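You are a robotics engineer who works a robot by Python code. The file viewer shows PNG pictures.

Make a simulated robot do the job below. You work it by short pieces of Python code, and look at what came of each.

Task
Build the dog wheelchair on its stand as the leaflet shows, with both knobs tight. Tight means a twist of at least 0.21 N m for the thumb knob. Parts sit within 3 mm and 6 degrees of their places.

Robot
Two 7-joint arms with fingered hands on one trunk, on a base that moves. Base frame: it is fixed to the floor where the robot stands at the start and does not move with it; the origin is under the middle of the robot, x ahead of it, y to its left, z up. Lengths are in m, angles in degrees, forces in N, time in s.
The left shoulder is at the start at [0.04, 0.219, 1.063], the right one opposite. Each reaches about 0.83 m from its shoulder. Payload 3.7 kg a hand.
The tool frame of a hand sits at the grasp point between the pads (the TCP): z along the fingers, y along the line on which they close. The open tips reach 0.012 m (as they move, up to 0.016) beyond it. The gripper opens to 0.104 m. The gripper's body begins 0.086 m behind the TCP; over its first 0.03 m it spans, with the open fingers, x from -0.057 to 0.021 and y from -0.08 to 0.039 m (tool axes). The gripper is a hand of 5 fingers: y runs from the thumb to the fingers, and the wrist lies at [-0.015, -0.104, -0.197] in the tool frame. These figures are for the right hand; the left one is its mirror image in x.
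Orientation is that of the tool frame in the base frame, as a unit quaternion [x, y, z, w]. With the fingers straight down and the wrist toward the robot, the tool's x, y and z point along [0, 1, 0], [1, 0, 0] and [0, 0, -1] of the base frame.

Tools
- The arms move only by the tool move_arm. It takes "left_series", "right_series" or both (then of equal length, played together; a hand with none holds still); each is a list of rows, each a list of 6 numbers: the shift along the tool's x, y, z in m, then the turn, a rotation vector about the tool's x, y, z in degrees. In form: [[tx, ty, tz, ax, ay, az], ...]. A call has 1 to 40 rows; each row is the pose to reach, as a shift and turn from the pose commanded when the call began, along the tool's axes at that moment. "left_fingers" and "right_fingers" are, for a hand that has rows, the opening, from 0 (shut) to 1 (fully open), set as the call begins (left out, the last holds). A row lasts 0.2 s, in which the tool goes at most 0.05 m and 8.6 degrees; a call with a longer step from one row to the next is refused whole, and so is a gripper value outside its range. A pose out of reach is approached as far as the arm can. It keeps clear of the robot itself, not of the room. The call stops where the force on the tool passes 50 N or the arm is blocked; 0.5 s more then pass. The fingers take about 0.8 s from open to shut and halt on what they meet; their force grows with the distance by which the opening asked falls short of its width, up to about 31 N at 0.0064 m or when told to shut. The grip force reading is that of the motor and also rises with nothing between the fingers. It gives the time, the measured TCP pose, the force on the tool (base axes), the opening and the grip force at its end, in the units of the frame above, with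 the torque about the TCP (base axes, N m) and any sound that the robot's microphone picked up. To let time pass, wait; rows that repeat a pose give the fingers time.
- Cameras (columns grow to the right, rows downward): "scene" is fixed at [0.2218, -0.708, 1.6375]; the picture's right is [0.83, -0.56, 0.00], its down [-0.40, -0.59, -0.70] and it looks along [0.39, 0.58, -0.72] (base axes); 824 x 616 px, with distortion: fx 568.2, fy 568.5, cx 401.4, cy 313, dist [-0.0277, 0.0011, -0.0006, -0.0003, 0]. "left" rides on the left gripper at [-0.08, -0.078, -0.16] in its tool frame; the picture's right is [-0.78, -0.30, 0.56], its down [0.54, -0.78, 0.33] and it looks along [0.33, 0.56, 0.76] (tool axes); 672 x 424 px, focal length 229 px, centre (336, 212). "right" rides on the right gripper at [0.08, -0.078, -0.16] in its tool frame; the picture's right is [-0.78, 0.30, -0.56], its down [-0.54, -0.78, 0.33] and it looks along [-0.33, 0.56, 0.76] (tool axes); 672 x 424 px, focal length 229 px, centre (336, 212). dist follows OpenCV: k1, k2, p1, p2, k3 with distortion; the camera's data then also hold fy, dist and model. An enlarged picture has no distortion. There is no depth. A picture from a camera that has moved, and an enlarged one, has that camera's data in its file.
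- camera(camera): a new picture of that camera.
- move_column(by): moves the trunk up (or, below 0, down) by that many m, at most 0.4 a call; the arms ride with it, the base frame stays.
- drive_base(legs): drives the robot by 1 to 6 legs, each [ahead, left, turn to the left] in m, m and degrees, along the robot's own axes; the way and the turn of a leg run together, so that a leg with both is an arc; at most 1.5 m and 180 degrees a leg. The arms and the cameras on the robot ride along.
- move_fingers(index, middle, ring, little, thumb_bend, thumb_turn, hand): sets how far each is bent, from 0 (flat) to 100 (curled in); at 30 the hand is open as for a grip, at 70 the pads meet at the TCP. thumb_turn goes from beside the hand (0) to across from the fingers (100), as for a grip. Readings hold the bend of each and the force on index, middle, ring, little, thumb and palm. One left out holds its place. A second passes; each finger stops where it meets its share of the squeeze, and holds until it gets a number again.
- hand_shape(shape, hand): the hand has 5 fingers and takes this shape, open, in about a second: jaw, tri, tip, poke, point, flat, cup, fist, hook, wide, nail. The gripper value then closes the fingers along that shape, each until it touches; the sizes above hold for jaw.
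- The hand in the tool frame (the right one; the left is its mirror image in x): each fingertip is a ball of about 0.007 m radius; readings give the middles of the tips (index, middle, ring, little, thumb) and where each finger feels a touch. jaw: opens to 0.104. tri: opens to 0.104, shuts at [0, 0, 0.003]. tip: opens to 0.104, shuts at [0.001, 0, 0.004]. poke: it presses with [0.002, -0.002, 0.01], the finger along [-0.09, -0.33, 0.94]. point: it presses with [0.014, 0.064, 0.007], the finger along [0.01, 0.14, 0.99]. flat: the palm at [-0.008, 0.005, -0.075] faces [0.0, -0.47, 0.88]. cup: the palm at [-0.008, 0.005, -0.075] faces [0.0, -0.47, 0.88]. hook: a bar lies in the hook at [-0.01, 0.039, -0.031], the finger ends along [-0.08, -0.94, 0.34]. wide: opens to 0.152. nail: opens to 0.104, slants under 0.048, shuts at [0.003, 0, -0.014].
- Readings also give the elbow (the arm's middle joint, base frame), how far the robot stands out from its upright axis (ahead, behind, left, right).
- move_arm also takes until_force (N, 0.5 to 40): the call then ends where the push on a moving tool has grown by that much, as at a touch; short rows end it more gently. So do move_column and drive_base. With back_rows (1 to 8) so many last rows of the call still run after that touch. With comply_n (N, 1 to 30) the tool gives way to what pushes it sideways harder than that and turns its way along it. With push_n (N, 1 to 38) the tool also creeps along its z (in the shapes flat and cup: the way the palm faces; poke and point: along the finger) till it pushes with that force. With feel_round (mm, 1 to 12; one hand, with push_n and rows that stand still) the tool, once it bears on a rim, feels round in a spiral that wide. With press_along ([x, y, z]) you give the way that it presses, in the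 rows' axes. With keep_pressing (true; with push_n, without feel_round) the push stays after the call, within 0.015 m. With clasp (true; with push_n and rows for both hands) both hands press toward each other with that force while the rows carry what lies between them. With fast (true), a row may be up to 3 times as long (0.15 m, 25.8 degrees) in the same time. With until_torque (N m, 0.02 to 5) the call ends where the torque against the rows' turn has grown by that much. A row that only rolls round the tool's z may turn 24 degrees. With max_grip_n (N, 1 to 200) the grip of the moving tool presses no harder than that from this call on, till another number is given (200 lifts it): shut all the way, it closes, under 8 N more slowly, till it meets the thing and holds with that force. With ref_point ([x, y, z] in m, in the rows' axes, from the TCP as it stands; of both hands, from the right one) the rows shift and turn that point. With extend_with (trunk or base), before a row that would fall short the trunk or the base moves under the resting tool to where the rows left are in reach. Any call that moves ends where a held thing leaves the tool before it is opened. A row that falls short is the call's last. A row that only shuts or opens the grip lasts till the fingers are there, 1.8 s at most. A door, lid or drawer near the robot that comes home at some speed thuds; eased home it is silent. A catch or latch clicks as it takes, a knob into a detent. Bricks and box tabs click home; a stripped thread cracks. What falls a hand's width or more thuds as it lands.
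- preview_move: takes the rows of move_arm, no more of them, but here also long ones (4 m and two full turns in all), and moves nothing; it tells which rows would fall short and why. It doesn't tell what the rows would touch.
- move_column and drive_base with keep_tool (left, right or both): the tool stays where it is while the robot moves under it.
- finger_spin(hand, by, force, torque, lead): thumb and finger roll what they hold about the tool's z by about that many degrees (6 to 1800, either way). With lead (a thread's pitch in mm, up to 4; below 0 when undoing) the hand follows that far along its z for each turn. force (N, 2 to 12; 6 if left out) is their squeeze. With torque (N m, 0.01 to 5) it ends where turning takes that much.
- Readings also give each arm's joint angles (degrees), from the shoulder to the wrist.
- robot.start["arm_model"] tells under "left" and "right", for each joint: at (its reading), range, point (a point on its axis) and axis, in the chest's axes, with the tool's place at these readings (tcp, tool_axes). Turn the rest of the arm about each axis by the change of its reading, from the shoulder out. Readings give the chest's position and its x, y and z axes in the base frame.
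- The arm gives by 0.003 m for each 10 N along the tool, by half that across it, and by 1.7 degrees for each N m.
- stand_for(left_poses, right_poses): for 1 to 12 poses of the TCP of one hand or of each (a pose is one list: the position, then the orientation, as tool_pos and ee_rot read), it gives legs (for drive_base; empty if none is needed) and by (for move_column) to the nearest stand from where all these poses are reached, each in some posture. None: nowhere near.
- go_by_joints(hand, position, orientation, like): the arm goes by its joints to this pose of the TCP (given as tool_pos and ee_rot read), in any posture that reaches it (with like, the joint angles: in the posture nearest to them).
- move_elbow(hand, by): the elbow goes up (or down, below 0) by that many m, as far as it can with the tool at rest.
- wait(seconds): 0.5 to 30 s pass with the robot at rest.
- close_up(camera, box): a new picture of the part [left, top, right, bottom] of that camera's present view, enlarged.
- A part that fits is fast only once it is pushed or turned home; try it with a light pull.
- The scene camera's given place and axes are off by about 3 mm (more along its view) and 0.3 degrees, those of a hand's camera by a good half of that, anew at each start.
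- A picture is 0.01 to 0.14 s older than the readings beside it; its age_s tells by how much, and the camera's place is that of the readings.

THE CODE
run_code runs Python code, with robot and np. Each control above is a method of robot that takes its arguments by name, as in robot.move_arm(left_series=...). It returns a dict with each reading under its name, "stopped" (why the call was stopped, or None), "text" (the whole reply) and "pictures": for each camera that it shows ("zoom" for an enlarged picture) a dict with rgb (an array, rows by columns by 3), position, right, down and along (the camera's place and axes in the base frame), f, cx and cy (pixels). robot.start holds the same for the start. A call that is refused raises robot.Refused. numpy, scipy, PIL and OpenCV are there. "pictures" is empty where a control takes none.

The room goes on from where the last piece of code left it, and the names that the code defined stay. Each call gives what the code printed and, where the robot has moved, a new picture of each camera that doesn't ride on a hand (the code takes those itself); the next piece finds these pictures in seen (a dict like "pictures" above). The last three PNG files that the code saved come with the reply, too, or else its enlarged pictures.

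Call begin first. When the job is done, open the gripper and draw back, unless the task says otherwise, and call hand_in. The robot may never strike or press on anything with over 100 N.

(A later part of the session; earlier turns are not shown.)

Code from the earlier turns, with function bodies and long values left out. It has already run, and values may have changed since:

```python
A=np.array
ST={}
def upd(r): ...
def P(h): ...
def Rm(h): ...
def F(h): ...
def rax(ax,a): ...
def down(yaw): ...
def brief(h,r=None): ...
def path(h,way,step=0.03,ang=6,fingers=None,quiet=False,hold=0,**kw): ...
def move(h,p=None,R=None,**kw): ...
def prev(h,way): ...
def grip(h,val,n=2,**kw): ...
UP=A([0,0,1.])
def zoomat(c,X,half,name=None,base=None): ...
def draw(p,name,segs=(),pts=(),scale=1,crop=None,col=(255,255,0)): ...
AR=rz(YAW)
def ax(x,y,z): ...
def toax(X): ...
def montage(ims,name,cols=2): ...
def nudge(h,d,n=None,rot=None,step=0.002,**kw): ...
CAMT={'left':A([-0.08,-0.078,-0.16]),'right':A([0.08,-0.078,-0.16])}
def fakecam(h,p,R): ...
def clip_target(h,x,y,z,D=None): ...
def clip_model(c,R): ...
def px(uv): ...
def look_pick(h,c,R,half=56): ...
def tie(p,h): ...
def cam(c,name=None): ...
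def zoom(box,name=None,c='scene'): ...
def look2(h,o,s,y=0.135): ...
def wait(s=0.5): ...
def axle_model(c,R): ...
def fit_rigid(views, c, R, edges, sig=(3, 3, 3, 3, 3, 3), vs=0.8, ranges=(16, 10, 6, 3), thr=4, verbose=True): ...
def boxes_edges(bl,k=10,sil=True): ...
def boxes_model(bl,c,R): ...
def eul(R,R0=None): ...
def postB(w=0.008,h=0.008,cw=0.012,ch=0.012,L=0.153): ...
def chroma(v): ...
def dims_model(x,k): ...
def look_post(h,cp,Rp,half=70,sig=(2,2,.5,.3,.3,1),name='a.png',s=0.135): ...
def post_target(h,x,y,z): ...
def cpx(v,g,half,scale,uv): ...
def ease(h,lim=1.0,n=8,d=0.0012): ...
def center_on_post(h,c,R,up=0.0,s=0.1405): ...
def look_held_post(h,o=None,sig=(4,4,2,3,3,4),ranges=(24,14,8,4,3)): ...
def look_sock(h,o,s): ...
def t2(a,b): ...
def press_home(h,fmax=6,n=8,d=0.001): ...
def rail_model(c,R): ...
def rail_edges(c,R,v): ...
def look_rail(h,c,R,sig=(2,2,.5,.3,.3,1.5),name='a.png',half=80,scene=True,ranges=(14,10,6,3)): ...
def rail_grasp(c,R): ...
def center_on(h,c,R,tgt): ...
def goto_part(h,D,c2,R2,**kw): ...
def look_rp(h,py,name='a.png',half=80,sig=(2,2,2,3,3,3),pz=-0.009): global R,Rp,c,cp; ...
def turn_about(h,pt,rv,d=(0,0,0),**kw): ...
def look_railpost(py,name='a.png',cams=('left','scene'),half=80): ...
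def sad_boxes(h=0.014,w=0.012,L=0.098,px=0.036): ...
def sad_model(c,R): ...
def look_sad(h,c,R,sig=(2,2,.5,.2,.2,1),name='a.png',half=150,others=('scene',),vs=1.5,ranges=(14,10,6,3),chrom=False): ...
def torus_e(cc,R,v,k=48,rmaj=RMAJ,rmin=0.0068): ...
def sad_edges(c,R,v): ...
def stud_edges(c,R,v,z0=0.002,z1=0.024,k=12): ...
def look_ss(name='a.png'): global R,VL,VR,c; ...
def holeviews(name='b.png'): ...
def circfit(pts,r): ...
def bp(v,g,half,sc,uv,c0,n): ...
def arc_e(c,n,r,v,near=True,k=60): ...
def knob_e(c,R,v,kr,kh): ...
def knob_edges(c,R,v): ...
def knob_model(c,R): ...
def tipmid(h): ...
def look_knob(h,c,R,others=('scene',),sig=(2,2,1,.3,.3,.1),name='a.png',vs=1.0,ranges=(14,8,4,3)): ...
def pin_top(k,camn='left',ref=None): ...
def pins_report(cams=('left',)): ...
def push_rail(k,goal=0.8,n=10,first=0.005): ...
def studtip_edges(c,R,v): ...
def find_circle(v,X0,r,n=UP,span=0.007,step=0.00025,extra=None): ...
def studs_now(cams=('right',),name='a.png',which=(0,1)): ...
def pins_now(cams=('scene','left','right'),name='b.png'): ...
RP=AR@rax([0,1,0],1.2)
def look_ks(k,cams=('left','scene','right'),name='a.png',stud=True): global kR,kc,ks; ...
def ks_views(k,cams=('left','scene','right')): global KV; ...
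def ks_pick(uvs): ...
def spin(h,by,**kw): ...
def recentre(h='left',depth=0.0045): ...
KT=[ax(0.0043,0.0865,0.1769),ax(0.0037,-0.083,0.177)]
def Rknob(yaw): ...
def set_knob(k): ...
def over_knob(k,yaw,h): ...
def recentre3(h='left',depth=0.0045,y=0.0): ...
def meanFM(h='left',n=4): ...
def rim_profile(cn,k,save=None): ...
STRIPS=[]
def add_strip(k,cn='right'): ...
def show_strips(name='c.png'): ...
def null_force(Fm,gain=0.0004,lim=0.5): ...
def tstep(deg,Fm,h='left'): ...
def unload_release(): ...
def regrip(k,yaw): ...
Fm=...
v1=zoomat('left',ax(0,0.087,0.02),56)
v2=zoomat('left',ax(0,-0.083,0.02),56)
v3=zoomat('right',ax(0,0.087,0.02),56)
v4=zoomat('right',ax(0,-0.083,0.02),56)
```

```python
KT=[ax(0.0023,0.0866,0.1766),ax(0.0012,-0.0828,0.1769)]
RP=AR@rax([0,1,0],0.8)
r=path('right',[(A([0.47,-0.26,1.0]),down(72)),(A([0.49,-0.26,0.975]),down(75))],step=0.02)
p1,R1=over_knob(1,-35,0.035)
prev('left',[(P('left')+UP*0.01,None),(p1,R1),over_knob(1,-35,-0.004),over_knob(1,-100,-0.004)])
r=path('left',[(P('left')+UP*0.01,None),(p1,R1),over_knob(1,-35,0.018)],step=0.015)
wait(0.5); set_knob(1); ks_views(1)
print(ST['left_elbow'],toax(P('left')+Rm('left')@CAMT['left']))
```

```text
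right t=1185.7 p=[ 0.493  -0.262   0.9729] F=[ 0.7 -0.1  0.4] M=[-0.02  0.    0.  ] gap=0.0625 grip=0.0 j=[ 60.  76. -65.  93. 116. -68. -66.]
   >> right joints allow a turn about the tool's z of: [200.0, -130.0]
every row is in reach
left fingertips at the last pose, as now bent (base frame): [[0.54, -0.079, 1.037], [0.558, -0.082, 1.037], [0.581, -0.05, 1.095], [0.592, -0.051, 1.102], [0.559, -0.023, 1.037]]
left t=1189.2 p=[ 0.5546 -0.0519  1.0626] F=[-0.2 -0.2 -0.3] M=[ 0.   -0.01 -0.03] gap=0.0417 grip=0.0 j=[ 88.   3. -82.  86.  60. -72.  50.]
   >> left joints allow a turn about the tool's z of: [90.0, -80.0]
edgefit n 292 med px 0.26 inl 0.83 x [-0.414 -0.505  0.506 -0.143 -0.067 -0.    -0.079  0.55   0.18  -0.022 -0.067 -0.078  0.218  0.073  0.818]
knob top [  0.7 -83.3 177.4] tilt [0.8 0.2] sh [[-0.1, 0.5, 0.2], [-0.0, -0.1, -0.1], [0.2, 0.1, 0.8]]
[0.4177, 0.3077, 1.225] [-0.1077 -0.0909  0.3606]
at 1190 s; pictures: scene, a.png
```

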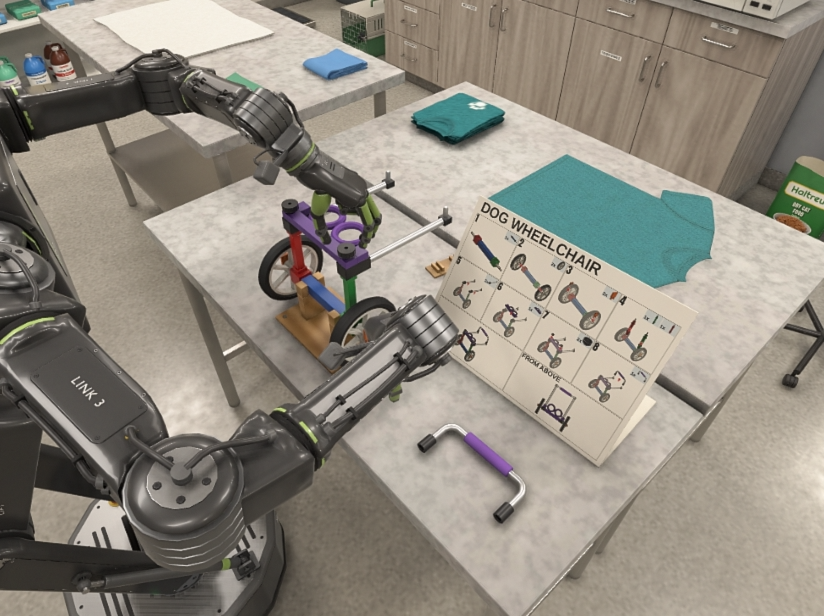

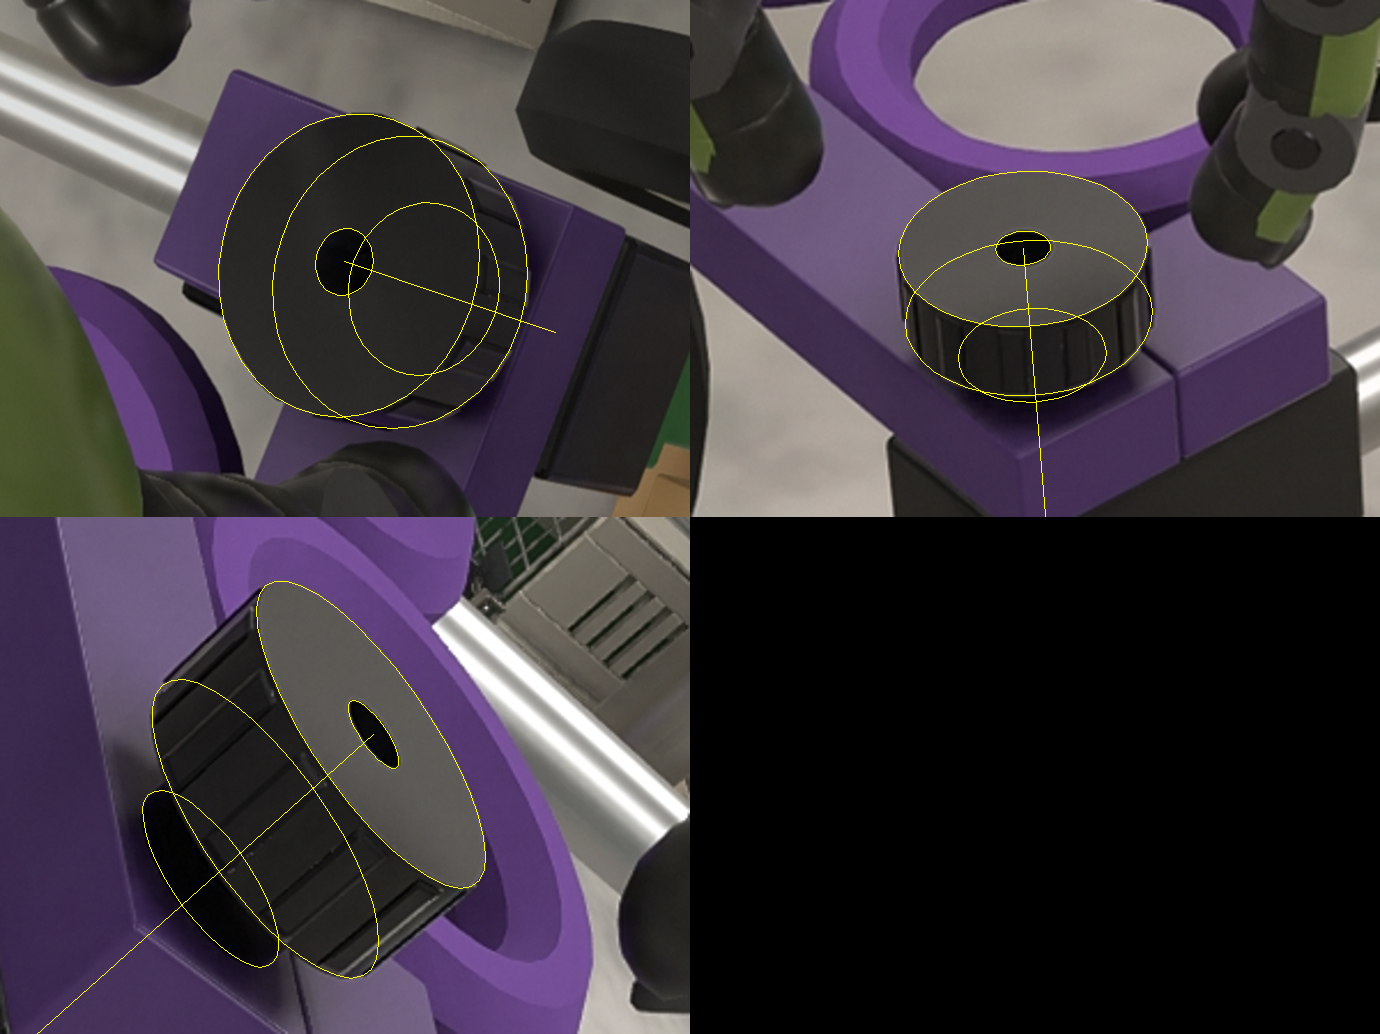

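```python
def release():
    for n in(12,4): upd(robot.move_arm(left_series=[[0]*6]*2,left_fingers=0.0,max_grip_n=n)); 
    grip('left',0.3,2); grip('left',0.42,2)
def grab(k,N=20):
    wait(0.5); set_knob(k); ks_views(k); recentre3(y=-0.0005); wait(0.5); set_knob(k); ks_views(k); recentre3(y=-0.0005)
    KT[k]=KV['c'].copy()
    print('free',[x.round(3) for x in meanFM(n=4)])
    grip('left',0,3,max_grip_n=5); grip('left',0,2,max_grip_n=15)
    Fm,Mm=tstep(0,meanFM(n=2)[0])
    if N>15: grip('left',0,2,max_grip_n=N)
    return tstep(0,meanFM(n=2)[0])
r=move('left',*over_knob(1,-20,0.018),step=0.004,ang=4)
Fm,Mm=grab(1,20)
STRIPS.clear(); add_strip(1)
for i in range(12):
    Fm,Mm=tstep(5,Fm); add_strip(1)
    if Mm[2]>0.26: break
show_strips()
```

```text
left t=1190.8 p=[ 0.5568 -0.0505  1.0622] F=[ 0.1 -1.1 -0.1] M=[ 0.02 -0.03  0.  ] gap=0.0417 grip=0.0 j=[ 90.  -0. -84.  85.  56. -80.  67.]
   >> left joints allow a turn about the tool's z of: [110.0, -60.0]
   err mm [ 0.9  0.5 -0.7] deg 0.33
edgefit n 299 med px 0.26 inl 0.83 x [-0.454 -0.7    0.528 -0.12  -0.009  0.     0.422  0.197 -0.173 -0.043  0.005  0.012 -0.052 -0.426  0.173]
knob top [  0.7 -83.4 177.4] tilt [0.8 0.1] sh [[0.4, 0.2, -0.2], [-0.0, 0.0, 0.0], [-0.1, -0.4, 0.2]]
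recentre [ -2.7  -0.6 -19.7]
left p=[ 0.5542 -0.0503  1.0427] Fax=[ 0.3 -0.2 -0.1] Max=[ 0.    0.01 -0.04] gap=0.0417 ff=[0.0, 0.0, 0.1, 0.0, 0.1, 0.1] 
edgefit n 270 med px 0.29 inl 0.82 x [-0.463 -0.587  0.463 -0.099 -0.027  0.     0.15   0.965 -0.194 -0.023 -0.064  0.009 -0.007 -0.396  0.207]
knob top [  0.7 -83.3 177.4] tilt [0.8 0.1] sh [[0.2, 1.0, -0.2], [-0.0, -0.1, 0.0], [-0.0, -0.4, 0.2]]
recentre [-0.4  0.1 -2.3]
left p=[ 0.5529 -0.0508  1.0405] Fax=[-0.5 -1.1  0. ] Max=[-0.04 -0.01 -0.01] gap=0.0417 ff=[0.0, 0.0, 0.0, 0.0, 0.0, 0.1] 
free [array([-0.375, -0.175,  0.075]), array([-0.008,  0.002, -0.005])]
left t=1198.8 p=[ 0.553  -0.0507  1.0401] F=[ 0.5 -0.4 -0.1] M=[ 0.    0.03 -0.03] gap=0.0234 grip=5.0 j=[ 88.  -0. -86.  86.  54. -79.  68.] heard:snap
   >> left joints allow a turn about the tool's z of: [110.0, -60.0] | heard: snap
left t=1199.6 p=[ 0.5531 -0.0506  1.04  ] F=[0.  1.6 0.6] M=[-0.03  0.01  0.02] gap=0.0223 grip=15.3 j=[ 88.  -0. -86.  86.  54. -79.  68.]
   >> left joints allow a turn about the tool's z of: [110.0, -60.0]
yaw -19.8 Mz 0.017 F [ 0.5  0.7 -0.1] ff [7.0, 6.9, 0.0, 0.0, 13.3, 0.0] tipsx [-9.2  9.3 -0.1] [] 
left t=1202.0 p=[ 0.553  -0.0507  1.0401] F=[-0.3  0.1 -0.1] M=[-0.01 -0.01 -0.01] gap=0.0202 grip=20.2 j=[ 88.  -0. -86.  86.  54. -79.  68.]
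   >> left joints allow a turn about the tool's z of: [110.0, -60.0]
yaw -19.8 Mz -0.027 F [ 0.2 -0.3  0.2] ff [10.2, 8.2, 0.1, 0.0, 18.1, 0.0] tipsx [-8.6 10.  -0.1] [] 
yaw -24.8 Mz 0.047 F [-0.1  1.7  0.7] ff [9.6, 8.9, 0.1, 0.0, 18.7, 0.0] tipsx [-8.6  9.2 -0.4] [] 
yaw -29.7 Mz 0.057 F [ 0.5 -0.7 -0.6] ff [10.4, 8.8, 0.1, 0.0, 18.3, 0.0] tipsx [-8.9  9.2 -0.4] [] 
yaw -34.7 Mz 0.050 F [ 0.3 -0.1  0.2] ff [10.3, 9.2, 0.1, 0.1, 19.2, 0.0] tipsx [-10.3   8.9  -0.4] [] 
yaw -39.7 Mz 0.040 F [ 0.8 -0.5  0.2] ff [11.3, 9.7, 0.0, 0.1, 19.4, 0.0] tipsx [-8.9  8.6 -0.4] [] 
yaw -44.7 Mz 0.077 F [ 0.9  0.  -2.8] ff [11.9, 10.2, 0.1, 0.1, 19.0, 0.0] tipsx [-8.5 11.  -0.4] [] 
yaw -49.5 Mz 0.063 F [ 0.4  1.  -2.7] ff [10.9, 10.5, 0.0, 0.0, 19.1, 0.0] tipsx [-7.7 11.   0.8] [] 
yaw -54.8 Mz 0.080 F [0.4 1.  0. ] ff [10.4, 11.6, 0.0, 0.0, 19.4, 0.0] tipsx [-8.9  8.3  0.8] [] 
yaw -59.7 Mz 0.053 F [-0.2  0.6  0.1] ff [10.7, 10.7, 0.1, 0.0, 19.0, 0.0] tipsx [-8.9  7.7  0.1] [] 
yaw -64.7 Mz 0.087 F [ 0.1 -0.7  0.5] ff [11.5, 11.2, 0.0, 0.0, 19.0, 0.0] tipsx [-8.9  7.7 -2.6] [] 
yaw -69.6 Mz 0.107 F [ 0.1 -0.2  2.5] ff [10.9, 11.5, 0.0, 0.1, 20.5, 0.1] tipsx [-8.9  7.7 -1.3] [] 
yaw -74.7 Mz 0.103 F [0.1 0.3 1.1] ff [10.5, 11.2, 0.1, 0.0, 19.7, 0.0] tipsx [-8.9  8.8 -1.3] [] 
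yaw -79.4 Mz 0.113 F [-0.3 -0.2  0.5] ff [9.8, 11.7, 0.1, 0.1, 19.1, 0.0] tipsx [-8.9  8.8 -0.4] []
at 1225 s; pictures: scene, a.png, c.png
```

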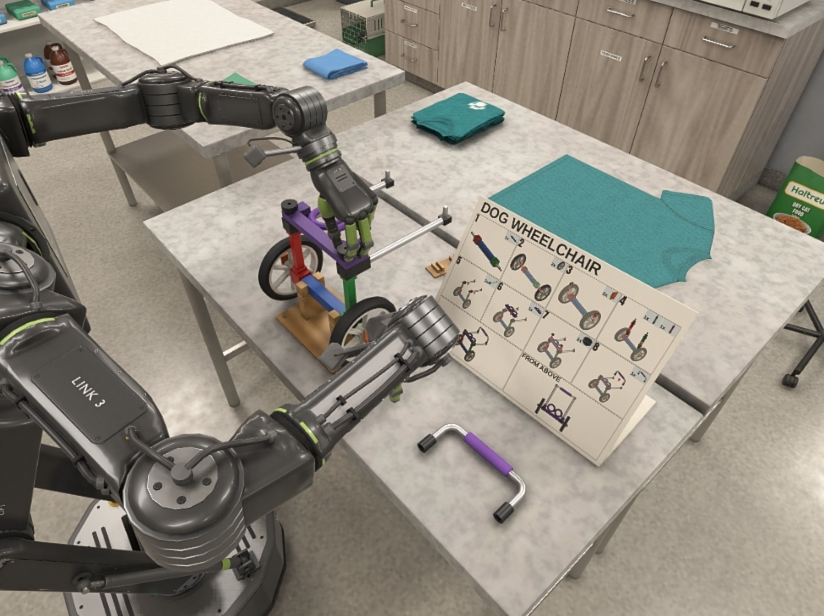

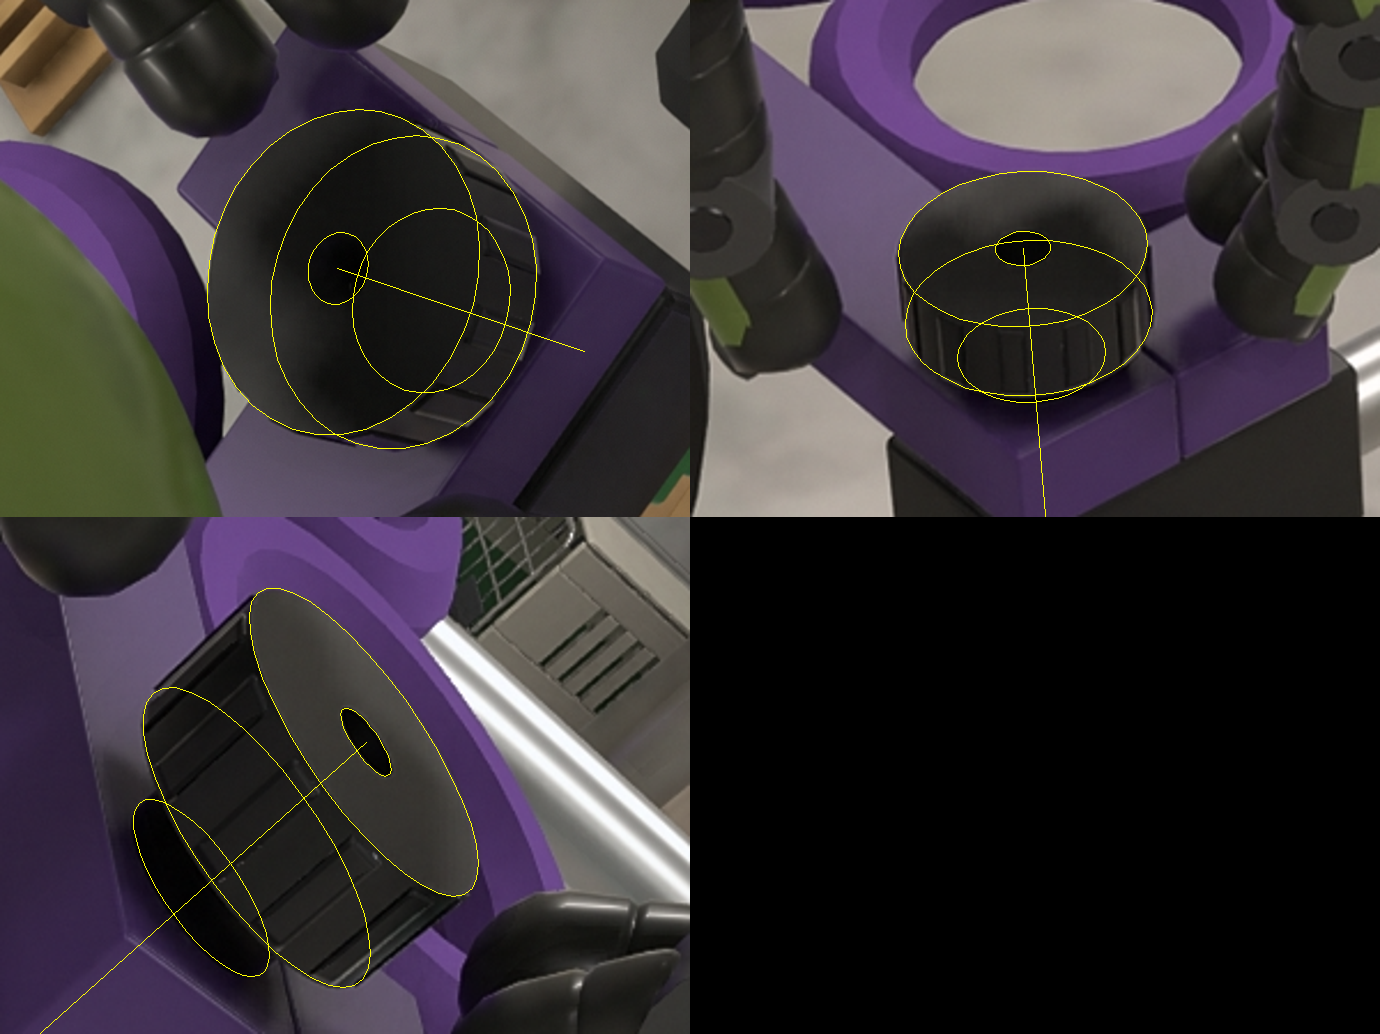

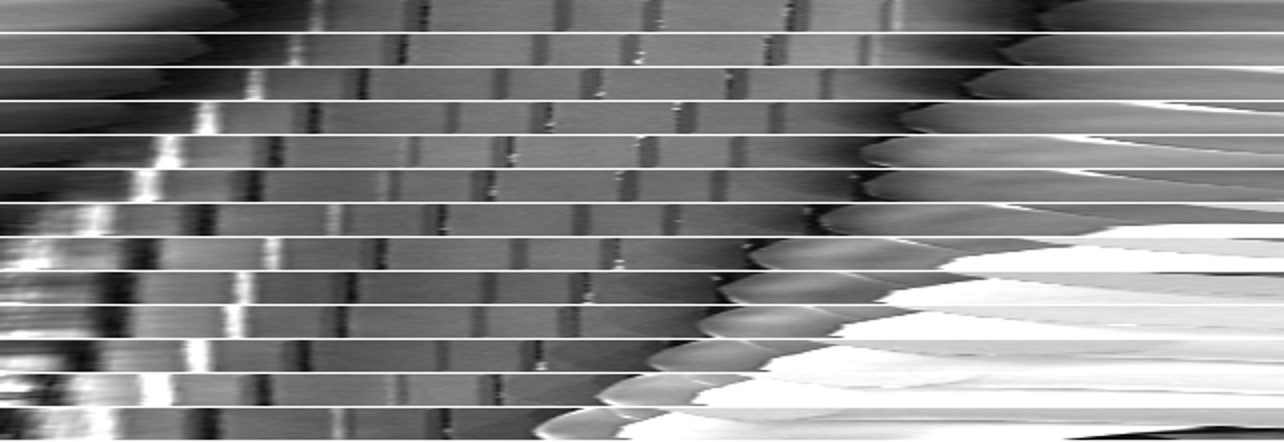

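```python
def release():
    for n in(12,4):
        r=upd(robot.move_arm(left_series=[[0]*6]*2,left_fingers=0.0,max_grip_n=n))
        if 'heard' in r['text']: print('   >>',[l for l in r['text'].split('\n') if 'heard' in l])
    grip('left',0.3,2); grip('left',0.42,2)
def stroke(k,y0=-15,n=14,step=4,goal=0.26,N=25):
    release()
    nudge('left',RP[:,2]*0.004); move('left',*over_knob(k,y0,-0.001),step=0.004,ang=5)
    Fm,Mm=grab(k,N); STRIPS.clear(); add_strip(k)
    for i in range(n):
        Fm,Mm=tstep(step,Fm); add_strip(k)
        if Mm[2]>goal: break
    show_strips(); return Mm[2]
m=stroke(1,n=15)
```

```text
left t=1228.4 p=[ 0.5533 -0.0505  1.0397] F=[ 0.5 -1.1  0.1] M=[ 0.02 -0.03 -0.01] gap=0.029 grip=0.0 j=[ 82.   4. -76.  73.  87. -64. -14.]
   >> left joints allow a turn about the tool's z of: [50.0, -120.0]
left t=1229.4 p=[ 0.5533 -0.0505  1.0398] F=[ 0.6  0.  -0.8] M=[-0.02 -0.01  0.  ] gap=0.0407 grip=0.1 j=[ 82.   4. -76.  73.  87. -64. -14.]
   >> left joints allow a turn about the tool's z of: [50.0, -120.0]
left p=[ 0.5539 -0.0507  1.0432] Fax=[-0.1  0.6  0.2] Max=[ 0.02 -0.    0.04] gap=0.0407 ff=[0.0, 0.0, 0.0, 0.0, 0.0, 0.0] 
left t=1233.2 p=[ 0.5558 -0.0519  1.0438] F=[0.4 1.  0.7] M=[-0.02  0.   -0.02] gap=0.0407 grip=0.1 j=[ 88.  -1. -87.  85.  54. -81.  73.]
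   >> left joints allow a turn about the tool's z of: [110.0, -60.0]
   err mm [ 0.6 -0.4 -0.5] deg 0.58
edgefit n 268 med px 0.27 inl 0.81 x [ 0.469  0.018 -0.464 -0.06   0.089  0.     0.216 -0.42  -1.337  0.019  0.049  0.097 -0.307 -0.125  0.142]
knob top [  1.1 -83.4 176.9] tilt [0.9 0. ] sh [[0.2, -0.4, -1.3], [0.0, 0.0, 0.1], [-0.3, -0.1, 0.1]]
recentre [-0.5  0.6 -5.3]
left p=[ 0.555  -0.0507  1.0387] Fax=[0.1 0.1 0. ] Max=[0.   0.01 0.01] gap=0.0407 ff=[0.0, 0.1, 0.0, 0.0, 0.1, 0.0] 
edgefit n 273 med px 0.26 inl 0.82 x [ 0.615  0.229 -0.575 -0.084  0.093  0.     0.672 -0.085 -0.923 -0.029  0.032  0.048 -0.192 -0.217  0.251]
knob top [  1.3 -83.2 176.8] tilt [0.9 0.1] sh [[0.7, -0.1, -0.9], [-0.0, 0.0, 0.0], [-0.2, -0.2, 0.3]]
recentre [0.4 0.  0.3]
free [array([0.075, 0.075, 0.25 ]), array([ 0.018,  0.003, -0.022])]
left t=1238.3 p=[ 0.5551 -0.0509  1.0385] F=[-0.9 -1.   0.1] M=[ 0.   -0.01  0.01] gap=0.0219 grip=5.1 j=[ 88.  -1. -87.  86.  53. -80.  74.]
   >> left joints allow a turn about the tool's z of: [110.0, -60.0]
left t=1239.5 p=[ 0.555  -0.0509  1.0384] F=[ 0.7 -1.8 -0.2] M=[ 0.02  0.   -0.01] gap=0.0213 grip=15.1 j=[ 88.  -1. -87.  86.  53. -80.  74.]
   >> left joints allow a turn about the tool's z of: [110.0, -60.0]
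yaw -15.1 Mz 0.013 F [ 0.7 -1.2 -0.2] ff [8.3, 5.6, 0.1, 0.0, 13.3, 0.0] tipsx [-9.1 10.   0.4] [] 
left t=1242.1 p=[ 0.5552 -0.0505  1.0385] F=[ 0.3 -1.5 -1.2] M=[-0.03  0.    0.01] gap=0.0192 grip=25.0 j=[ 88.  -1. -87.  86.  53. -80.  74.]
   >> left joints allow a turn about the tool's z of: [110.0, -60.0]
yaw -15.2 Mz -0.020 F [-0.4  1.5 -0.3] ff [9.9, 8.7, 0.0, 0.1, 17.9, 0.0] tipsx [-9.1  8.9 -0.3] [] 
yaw -19.2 Mz 0.090 F [ 0.1  3.  -1.2] ff [13.0, 12.9, 0.1, 0.1, 24.1, 0.1] tipsx [-9.1  8.8 -0.9] [] 
yaw -22.8 Mz 0.127 F [0.3 1.1 0.1] ff [13.0, 13.0, 0.0, 0.0, 23.4, 0.1] tipsx [-9.1  8.8 -0.9] [] 
yaw -27.2 Mz 0.140 F [ 0.3 -1.2 -0.6] ff [14.6, 14.0, 0.0, 0.1, 24.0, 0.0] tipsx [-9.   8.8 -0.9] [] 
yaw -30.9 Mz 0.150 F [ 0.3  0.  -0.3] ff [13.1, 14.5, 0.0, 0.0, 23.8, 0.0] tipsx [-9.   8.4  1.6] [] 
yaw -34.6 Mz 0.160 F [ 0.4  0.2 -0.2] ff [13.0, 14.5, 0.0, 0.1, 23.9, 0.1] tipsx [-9.   8.4  1.6] [] 
yaw -38.8 Mz 0.160 F [ 0.5  0.1 -0.3] ff [12.9, 13.4, 0.0, 0.1, 24.0, 0.0] tipsx [-9.   8.8  1.6] [] 
yaw -42.8 Mz 0.177 F [-0.1  1.  -0.1] ff [12.8, 12.3, 0.0, 0.0, 23.9, 0.1] tipsx [-7.9  9.8  1.6] [] 
yaw -46.7 Mz 0.160 F [0.3 0.2 0.5] ff [11.8, 12.6, 0.0, 0.1, 23.7, 0.0] tipsx [-10.4   8.2   1.2] [] 
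yaw -50.8 Mz 0.183 F [ 0.5  0.1 -0.1] ff [11.8, 12.1, 0.0, 0.0, 23.1, 0.1] tipsx [-10.4   8.2   1.2] [] 
yaw -54.8 Mz 0.170 F [0.3 1.4 0.3] ff [13.2, 12.0, 0.0, 0.0, 24.2, 0.1] tipsx [-10.4   8.9  -1. ] [] 
yaw -58.7 Mz 0.207 F [-0.3  0.3  0.2] ff [13.9, 14.6, 0.0, 0.1, 25.3, 0.0] tipsx [-10.6   8.1  -1.3] [] 
yaw -62.7 Mz 0.213 F [0.  0.1 0.2] ff [14.4, 14.8, 0.0, 0.1, 25.2, 0.0] tipsx [-10.6   7.6  -1.5] [] 
yaw -66.8 Mz 0.273 F [ 0.3  0.1 -0.6] ff [14.3, 14.9, 0.0, 0.1, 25.2, 0.0] tipsx [-10.6   7.6  -1.5] []
at 1267 s; pictures: scene, a.png, c.png
```

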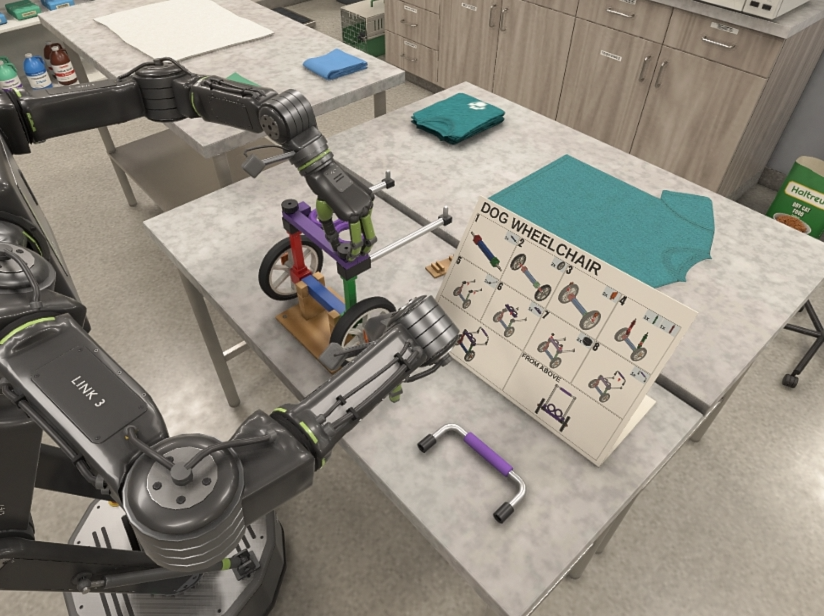

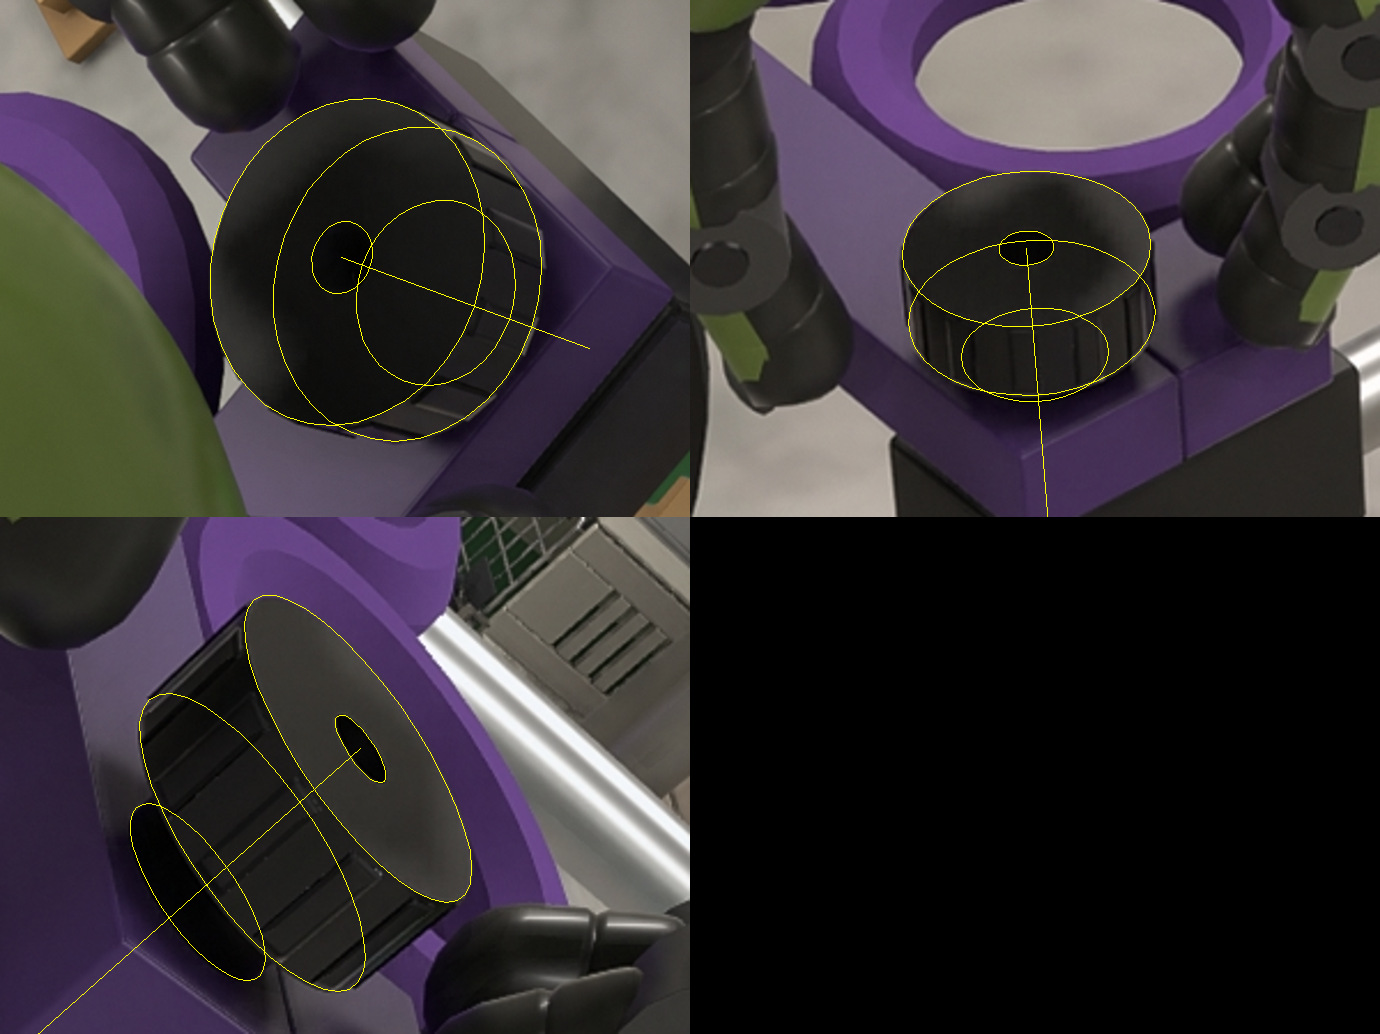

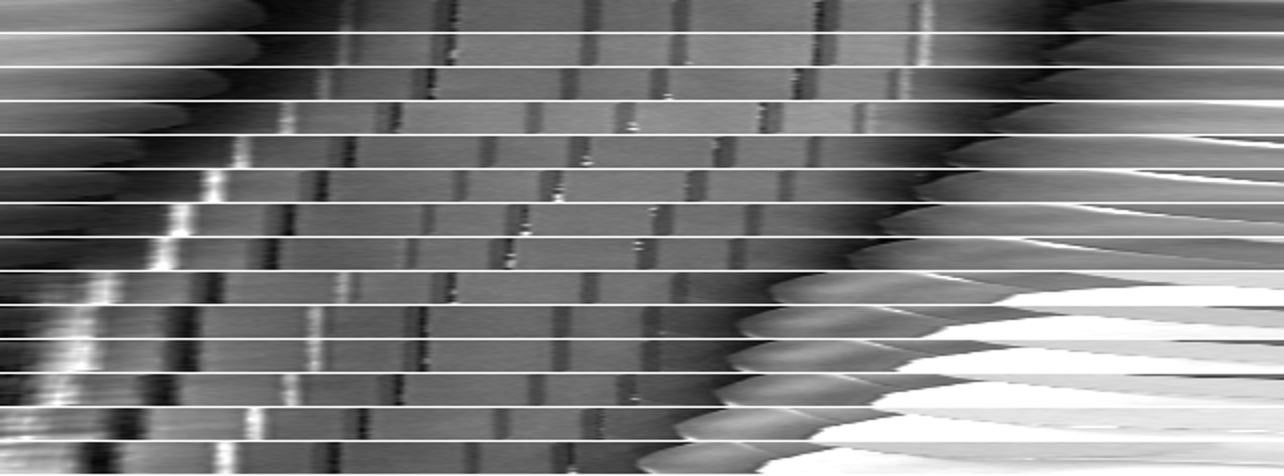

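```python
print([x.round(3) for x in meanFM(n=8)])
release()
nudge('left',RP[:,2]*0.004); move('left',*over_knob(1,-15,-0.001),step=0.004,ang=5)
Fm,Mm=grab(1,26); STRIPS.clear(); add_strip(1); hist=[]
for i in range(14):
    Fm,Mm=tstep(3,Fm); F2,M2=meanFM(n=3); m=(Mm[2]+M2[2])/2; hist.append(m); add_strip(1); Fm=(Fm+F2)/2
    if len(hist)>1 and np.mean(hist[-2:])>0.265: break
print(np.round(hist,3)); show_strips()
```

```text
[array([ 0.462, -0.188, -0.538]), array([0.022, 0.005, 0.251])]
left t=1272.8 p=[ 0.5546 -0.05    1.04  ] F=[ 0.3  0.  -1.1] M=[ 0.02 -0.01 -0.01] gap=0.0282 grip=0.1 j=[ 84.   6. -81.  79.  79. -60.   6.]
   >> left joints allow a turn about the tool's z of: [60.0, -110.0]
left t=1278.2 p=[ 0.5546 -0.05    1.04  ] F=[-0.1 -0.2  0.5] M=[-0.02  0.    0.01] gap=0.0392 grip=0.1 j=[ 84.   6. -81.  79.  79. -60.   6.]
   >> left joints allow a turn about the tool's z of: [60.0, -110.0]
left p=[ 0.555  -0.0511  1.0438] Fax=[-0.5  1.   0.3] Max=[-0.03  0.03  0.04] gap=0.0396 ff=[0.1, 0.0, 0.1, 0.1, 0.0, 0.1] 
left t=1281.5 p=[ 0.5565 -0.0508  1.043 ] F=[0.8 1.  0.5] M=[-0.01  0.   -0.03] gap=0.0396 grip=0.1 j=[ 89.  -1. -87.  85.  54. -80.  73.]
   >> left joints allow a turn about the tool's z of: [110.0, -60.0]
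   err mm [ 0.7  0.5 -0.8] deg 0.3
edgefit n 278 med px 0.27 inl 0.83 x [ 0.71  -0.395  0.174 -0.113  0.29  -0.     0.504  0.087  0.023 -0.004 -0.018  0.009 -0.286  0.017 -0.082]
knob top [  2.  -83.7 177. ] tilt [1.1 0.1] sh [[0.5, 0.1, 0.0], [-0.0, -0.0, 0.0], [-0.3, 0.0, -0.1]]
recentre [-0.5 -1.1 -3. ]
left p=[ 0.5552 -0.0517  1.0425] Fax=[-0.4  0.3  0.1] Max=[0.02 0.01 0.01] gap=0.0396 ff=[0.0, 0.0, 0.0, 0.1, 0.1, 0.0] 
edgefit n 268 med px 0.26 inl 0.83 x [ 0.694 -0.419  0.253 -0.146  0.286  0.     0.28   0.182  0.499 -0.014 -0.041 -0.026  0.046  0.164 -0.145]
knob top [  1.9 -83.7 177. ] tilt [1.1 0.1] sh [[0.3, 0.2, 0.5], [-0.0, -0.0, -0.0], [0.0, 0.2, -0.1]]
recentre [ 0.2  0.6 -0.8]
left p=[ 0.5558 -0.0512  1.0391] Fax=[ 1.  -0.2  0.1] Max=[ 0.02 -0.    0.01] gap=0.0396 ff=[0.0, 0.1, 0.0, 0.0, 0.0, 0.0] 
free [array([-0.2 ,  0.25,  0.2 ]), array([0.   , 0.   , 0.002])]
left t=1286.9 p=[ 0.5555 -0.0516  1.0391] F=[ 0.2 -0.3  0.1] M=[-0.02 -0.01  0.02] gap=0.0208 grip=4.9 j=[ 88.  -1. -87.  85.  54. -80.  73.]
   >> left joints allow a turn about the tool's z of: [110.0, -60.0]
left t=1287.7 p=[ 0.5552 -0.0516  1.0392] F=[ 0.5 -1.1  0. ] M=[0.   0.04 0.  ] gap=0.0213 grip=14.7 j=[ 88.  -1. -88.  85.  54. -80.  73.]
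   >> left joints allow a turn about the tool's z of: [110.0, -60.0]
yaw -15.3 Mz -0.047 F [ 0.2 -1.   0.3] ff [7.0, 7.4, 0.1, 0.0, 13.8, 0.0] tipsx [-9.2  9.   0.5] [] 
left t=1290.2 p=[ 0.5547 -0.0516  1.0393] F=[ 0.5 -2.   0.2] M=[ 0.01  0.   -0.02] gap=0.0197 grip=26.0 j=[ 88.  -1. -87.  85.  54. -80.  73.]
   >> left joints allow a turn about the tool's z of: [110.0, -60.0]
yaw -15.3 Mz 0.027 F [-1.1  1.5 -2.4] ff [13.5, 13.9, 0.0, 0.0, 25.0, 0.0] tipsx [-7.9  8.1  0.5] [] 
yaw -18.1 Mz 0.070 F [0.2 1.4 0.5] ff [14.1, 14.2, 0.0, 0.0, 24.9, 0.0] tipsx [-7.9  8.4 -1.4] [] 
yaw -20.8 Mz 0.157 F [-1.2  1.5 -0.4] ff [11.5, 14.2, 0.0, 0.0, 25.4, 0.0] tipsx [-9.7  7.1 -2.7] [] 
yaw -23.7 Mz 0.230 F [-0.1  0.3  0.1] ff [11.1, 15.9, 0.1, 0.0, 26.4, 0.1] tipsx [-10.6   7.7  -2.1] [] 
yaw -26.7 Mz 0.250 F [ 0.1 -3.   0.1] ff [13.0, 17.1, 0.1, 0.1, 26.6, 0.1] tipsx [-8.3  7.7 -1. ] [] 
yaw -29.6 Mz 0.257 F [ 0.2 -1.4  0.5] ff [11.0, 17.9, 0.1, 0.0, 26.6, 0.0] tipsx [-8.3  7.7 -0.2] [] 
yaw -32.6 Mz 0.247 F [-0.9 -1.3 -0.2] ff [11.5, 16.8, 0.0, 0.0, 26.5, 0.0] tipsx [-7.6  8.4  0. ] [] 
yaw -35.7 Mz 0.303 F [-1.9  1.3  0.1] ff [9.7, 16.4, 0.1, 0.1, 27.4, 0.1] tipsx [-7.6  9.6  0. ] [] 
[0.098 0.158 0.228 0.248 0.248 0.255 0.302]
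at 1310 s; pictures: scene, a.png, c.png
```

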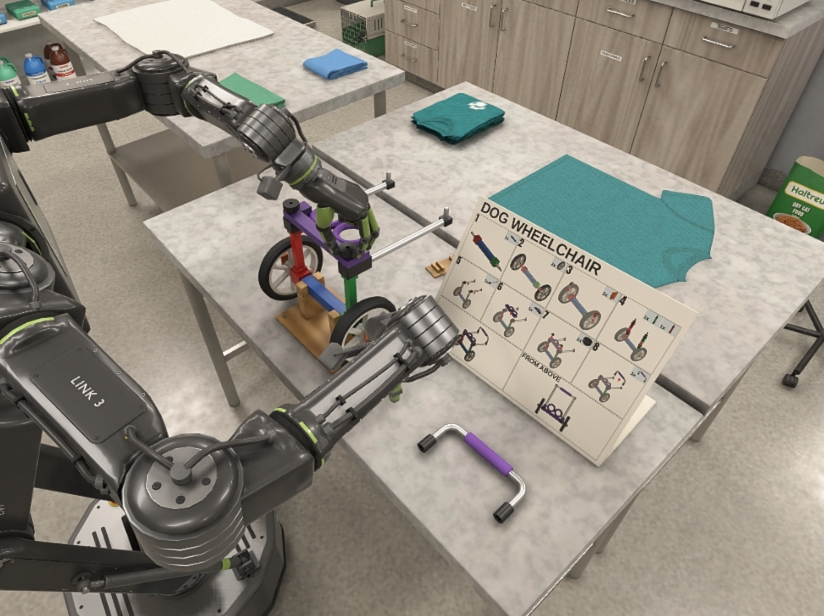

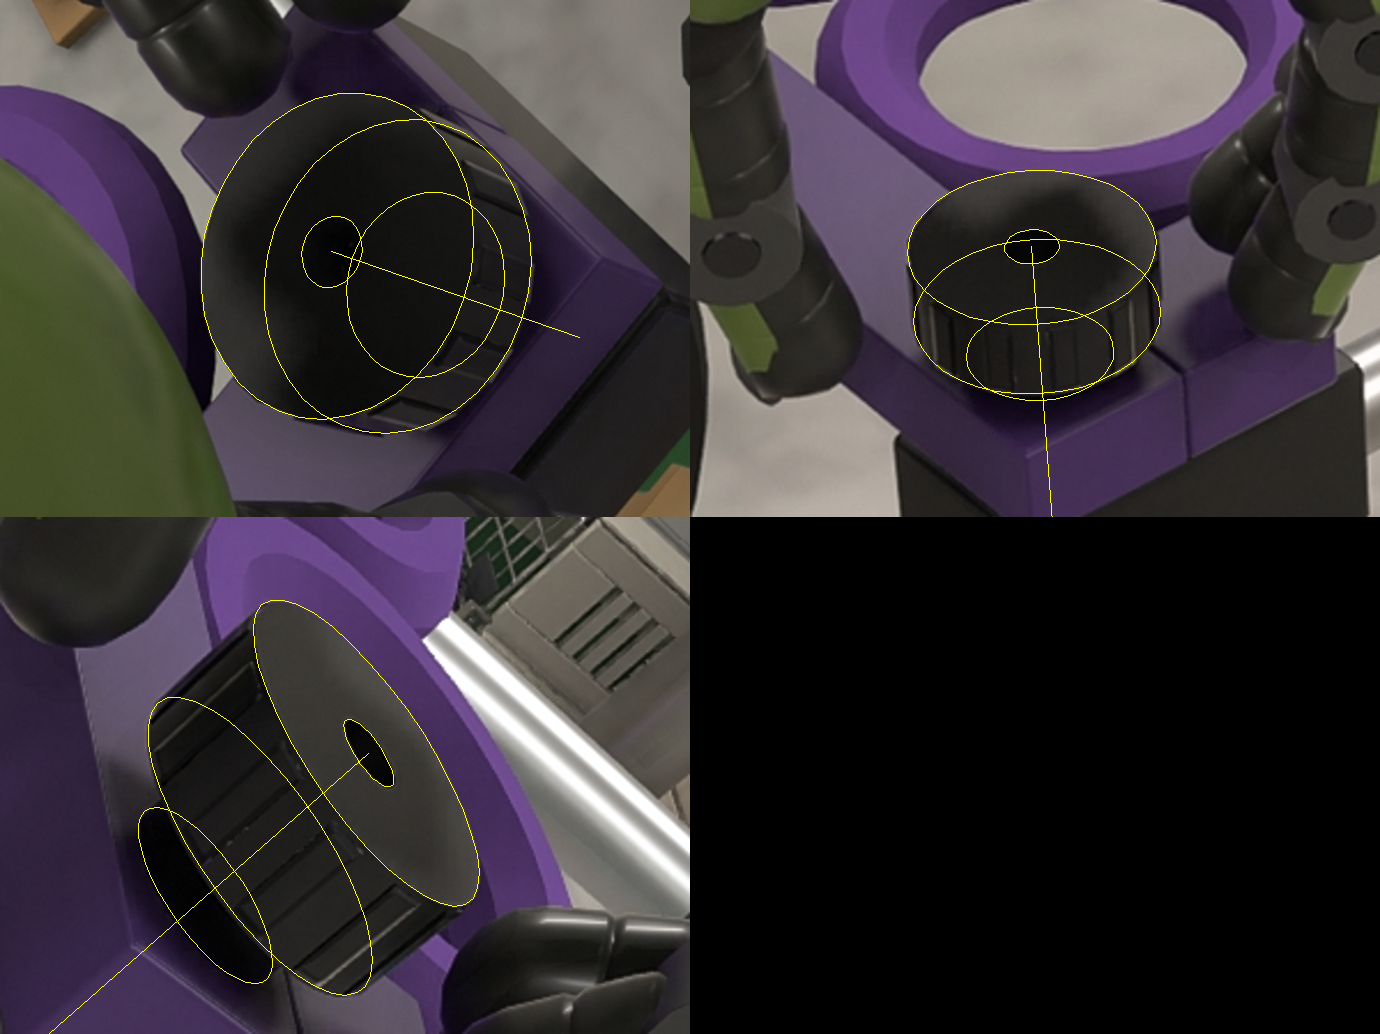

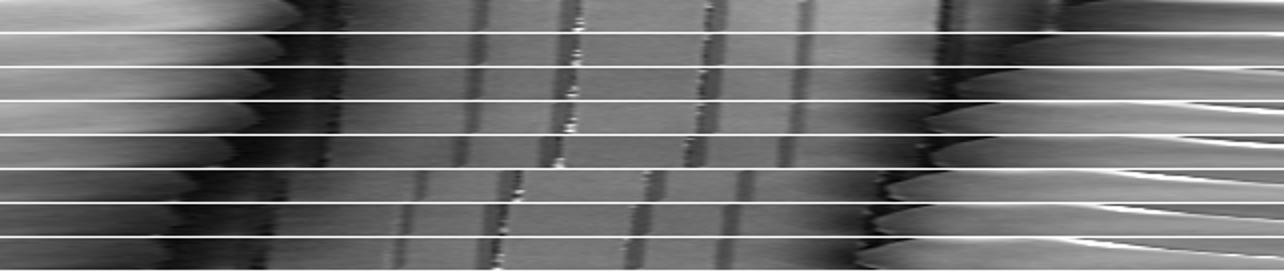

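```python
import inspect
print(brief if False else '')
print(P('left'), P('right'))
```

```text

[ 0.5537 -0.0535  1.0394] [ 0.4915 -0.2611  0.9716]
at 1310 s; pictures: none, as the robot has not moved
```

```python
release()
wait(0.5)
print(P('left'), F('left'))
print(ST.keys())
```

```text
left t=1313.7 p=[ 0.5556 -0.0528  1.0398] F=[-0.5  0.2  0.5] M=[-0.01 -0.02  0.03] gap=0.0298 grip=0.1 j=[ 87.   3. -86.  86.  60. -68.  51.]
   >> left joints allow a turn about the tool's z of: [90.0, -80.0]
left t=1314.9 p=[ 0.5555 -0.0528  1.0398] F=[-0.3 -0.4 -0.2] M=[-0.01 -0.02  0.  ] gap=0.0396 grip=0.1 j=[ 87.   3. -86.  86.  60. -68.  51.]
   >> left joints allow a turn about the tool's z of: [90.0, -80.0]
[ 0.5555 -0.0529  1.0398] [ 0.1  0.5 -0.4]
dict_keys(['stopped', 'text', 't', 'left_tool_pos', 'left_ee_rot', 'left_force', 'left_moment', 'left_finger_gap', 'left_grip_force', 'left_shape', 'left_bend', 'left_finger forces', 'left_fingertips', 'left_joint angles', 'left_elbow', 'right_tool_pos', 'right_ee_rot', 'right_force', 'right_moment', 'right_finger_gap', 'right_grip_force', 'right_shape', 'right_bend', 'right_finger forces', 'right_fingertips', 'right_joint angles', 'right_elbow', 'trunk travel left (down, up)', 'robot x, y, heading', 'stands out', 'chest position', 'chest axes', 'arm_model', "left joints allow a turn about the tool's z of", "right joints allow a turn about the tool's z of", 'left_mean force', 'right_mean force', 'right hand out of reach, approached as far as the arm can', 'left_touch', 'stopped in row 3 (left hand)', 'right_touch', 'stopped in row 5 (right hand)', 'stopped in row 8 (left hand)', 'heard', 'stopped in row 22 (right hand)', 'stopped in row 22 (left hand)', 'stopped in row 6 (left hand)', 'stopped in row 11 (left hand)', 'stopped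 in row 13 (right hand)', 'stopped in row 11 (right hand)', 'stopped in row 9 (left hand)', 'fingers rolled', 'strokes'])
at 1315 s; pictures: scene
```

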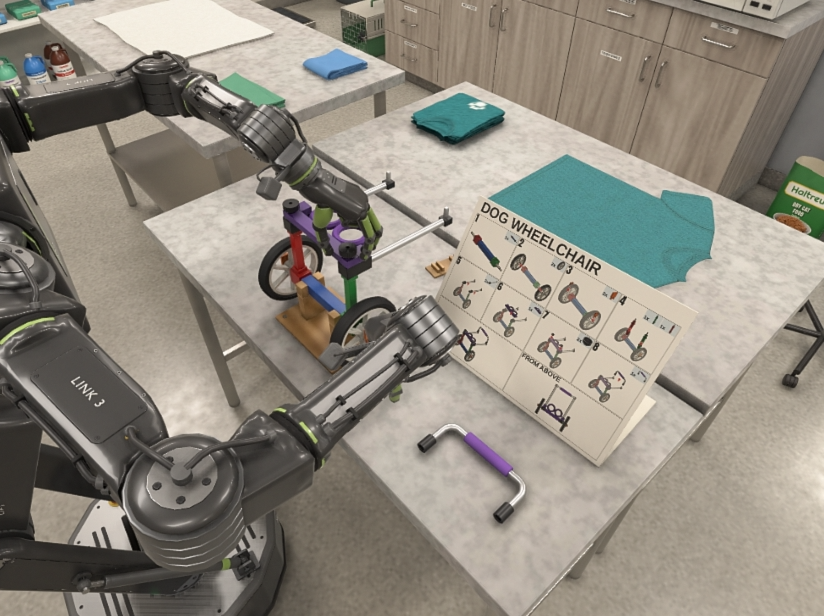

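```python
nudge('left',UP*0.03,step=0.006)
nudge('left',UP*0.06,step=0.015)
wait(0.5)
z=robot.close_up(camera='scene',box=[520,340,660,445])
from PIL import Image
Image.fromarray(z['pictures']['zoom']['rgb']).save('a.png')
z=robot.close_up(camera='scene',box=[400,405,560,525])
Image.fromarray(z['pictures']['zoom']['rgb']).save('b.png')
z=robot.close_up(camera='scene',box=[410,290,550,395])
Image.fromarray(z['pictures']['zoom']['rgb']).save('c.png')
```

```text
left p=[ 0.5538 -0.053   1.068 ] Fax=[0.1 0.1 0.5] Max=[ 0.03 -0.01 -0.03] gap=0.0396 ff=[0.0, 0.0, 0.0, 0.0, 0.0, 0.0] 
left p=[ 0.5558 -0.0546  1.1293] Fax=[ 0.3 -0.2 -0.3] Max=[0.01 0.03 0.02] gap=0.0396 ff=[0.0, 0.1, 0.0, 0.0, 0.0, 0.0]
at 1318 s; pictures: scene, a.png, b.png, c.png
```

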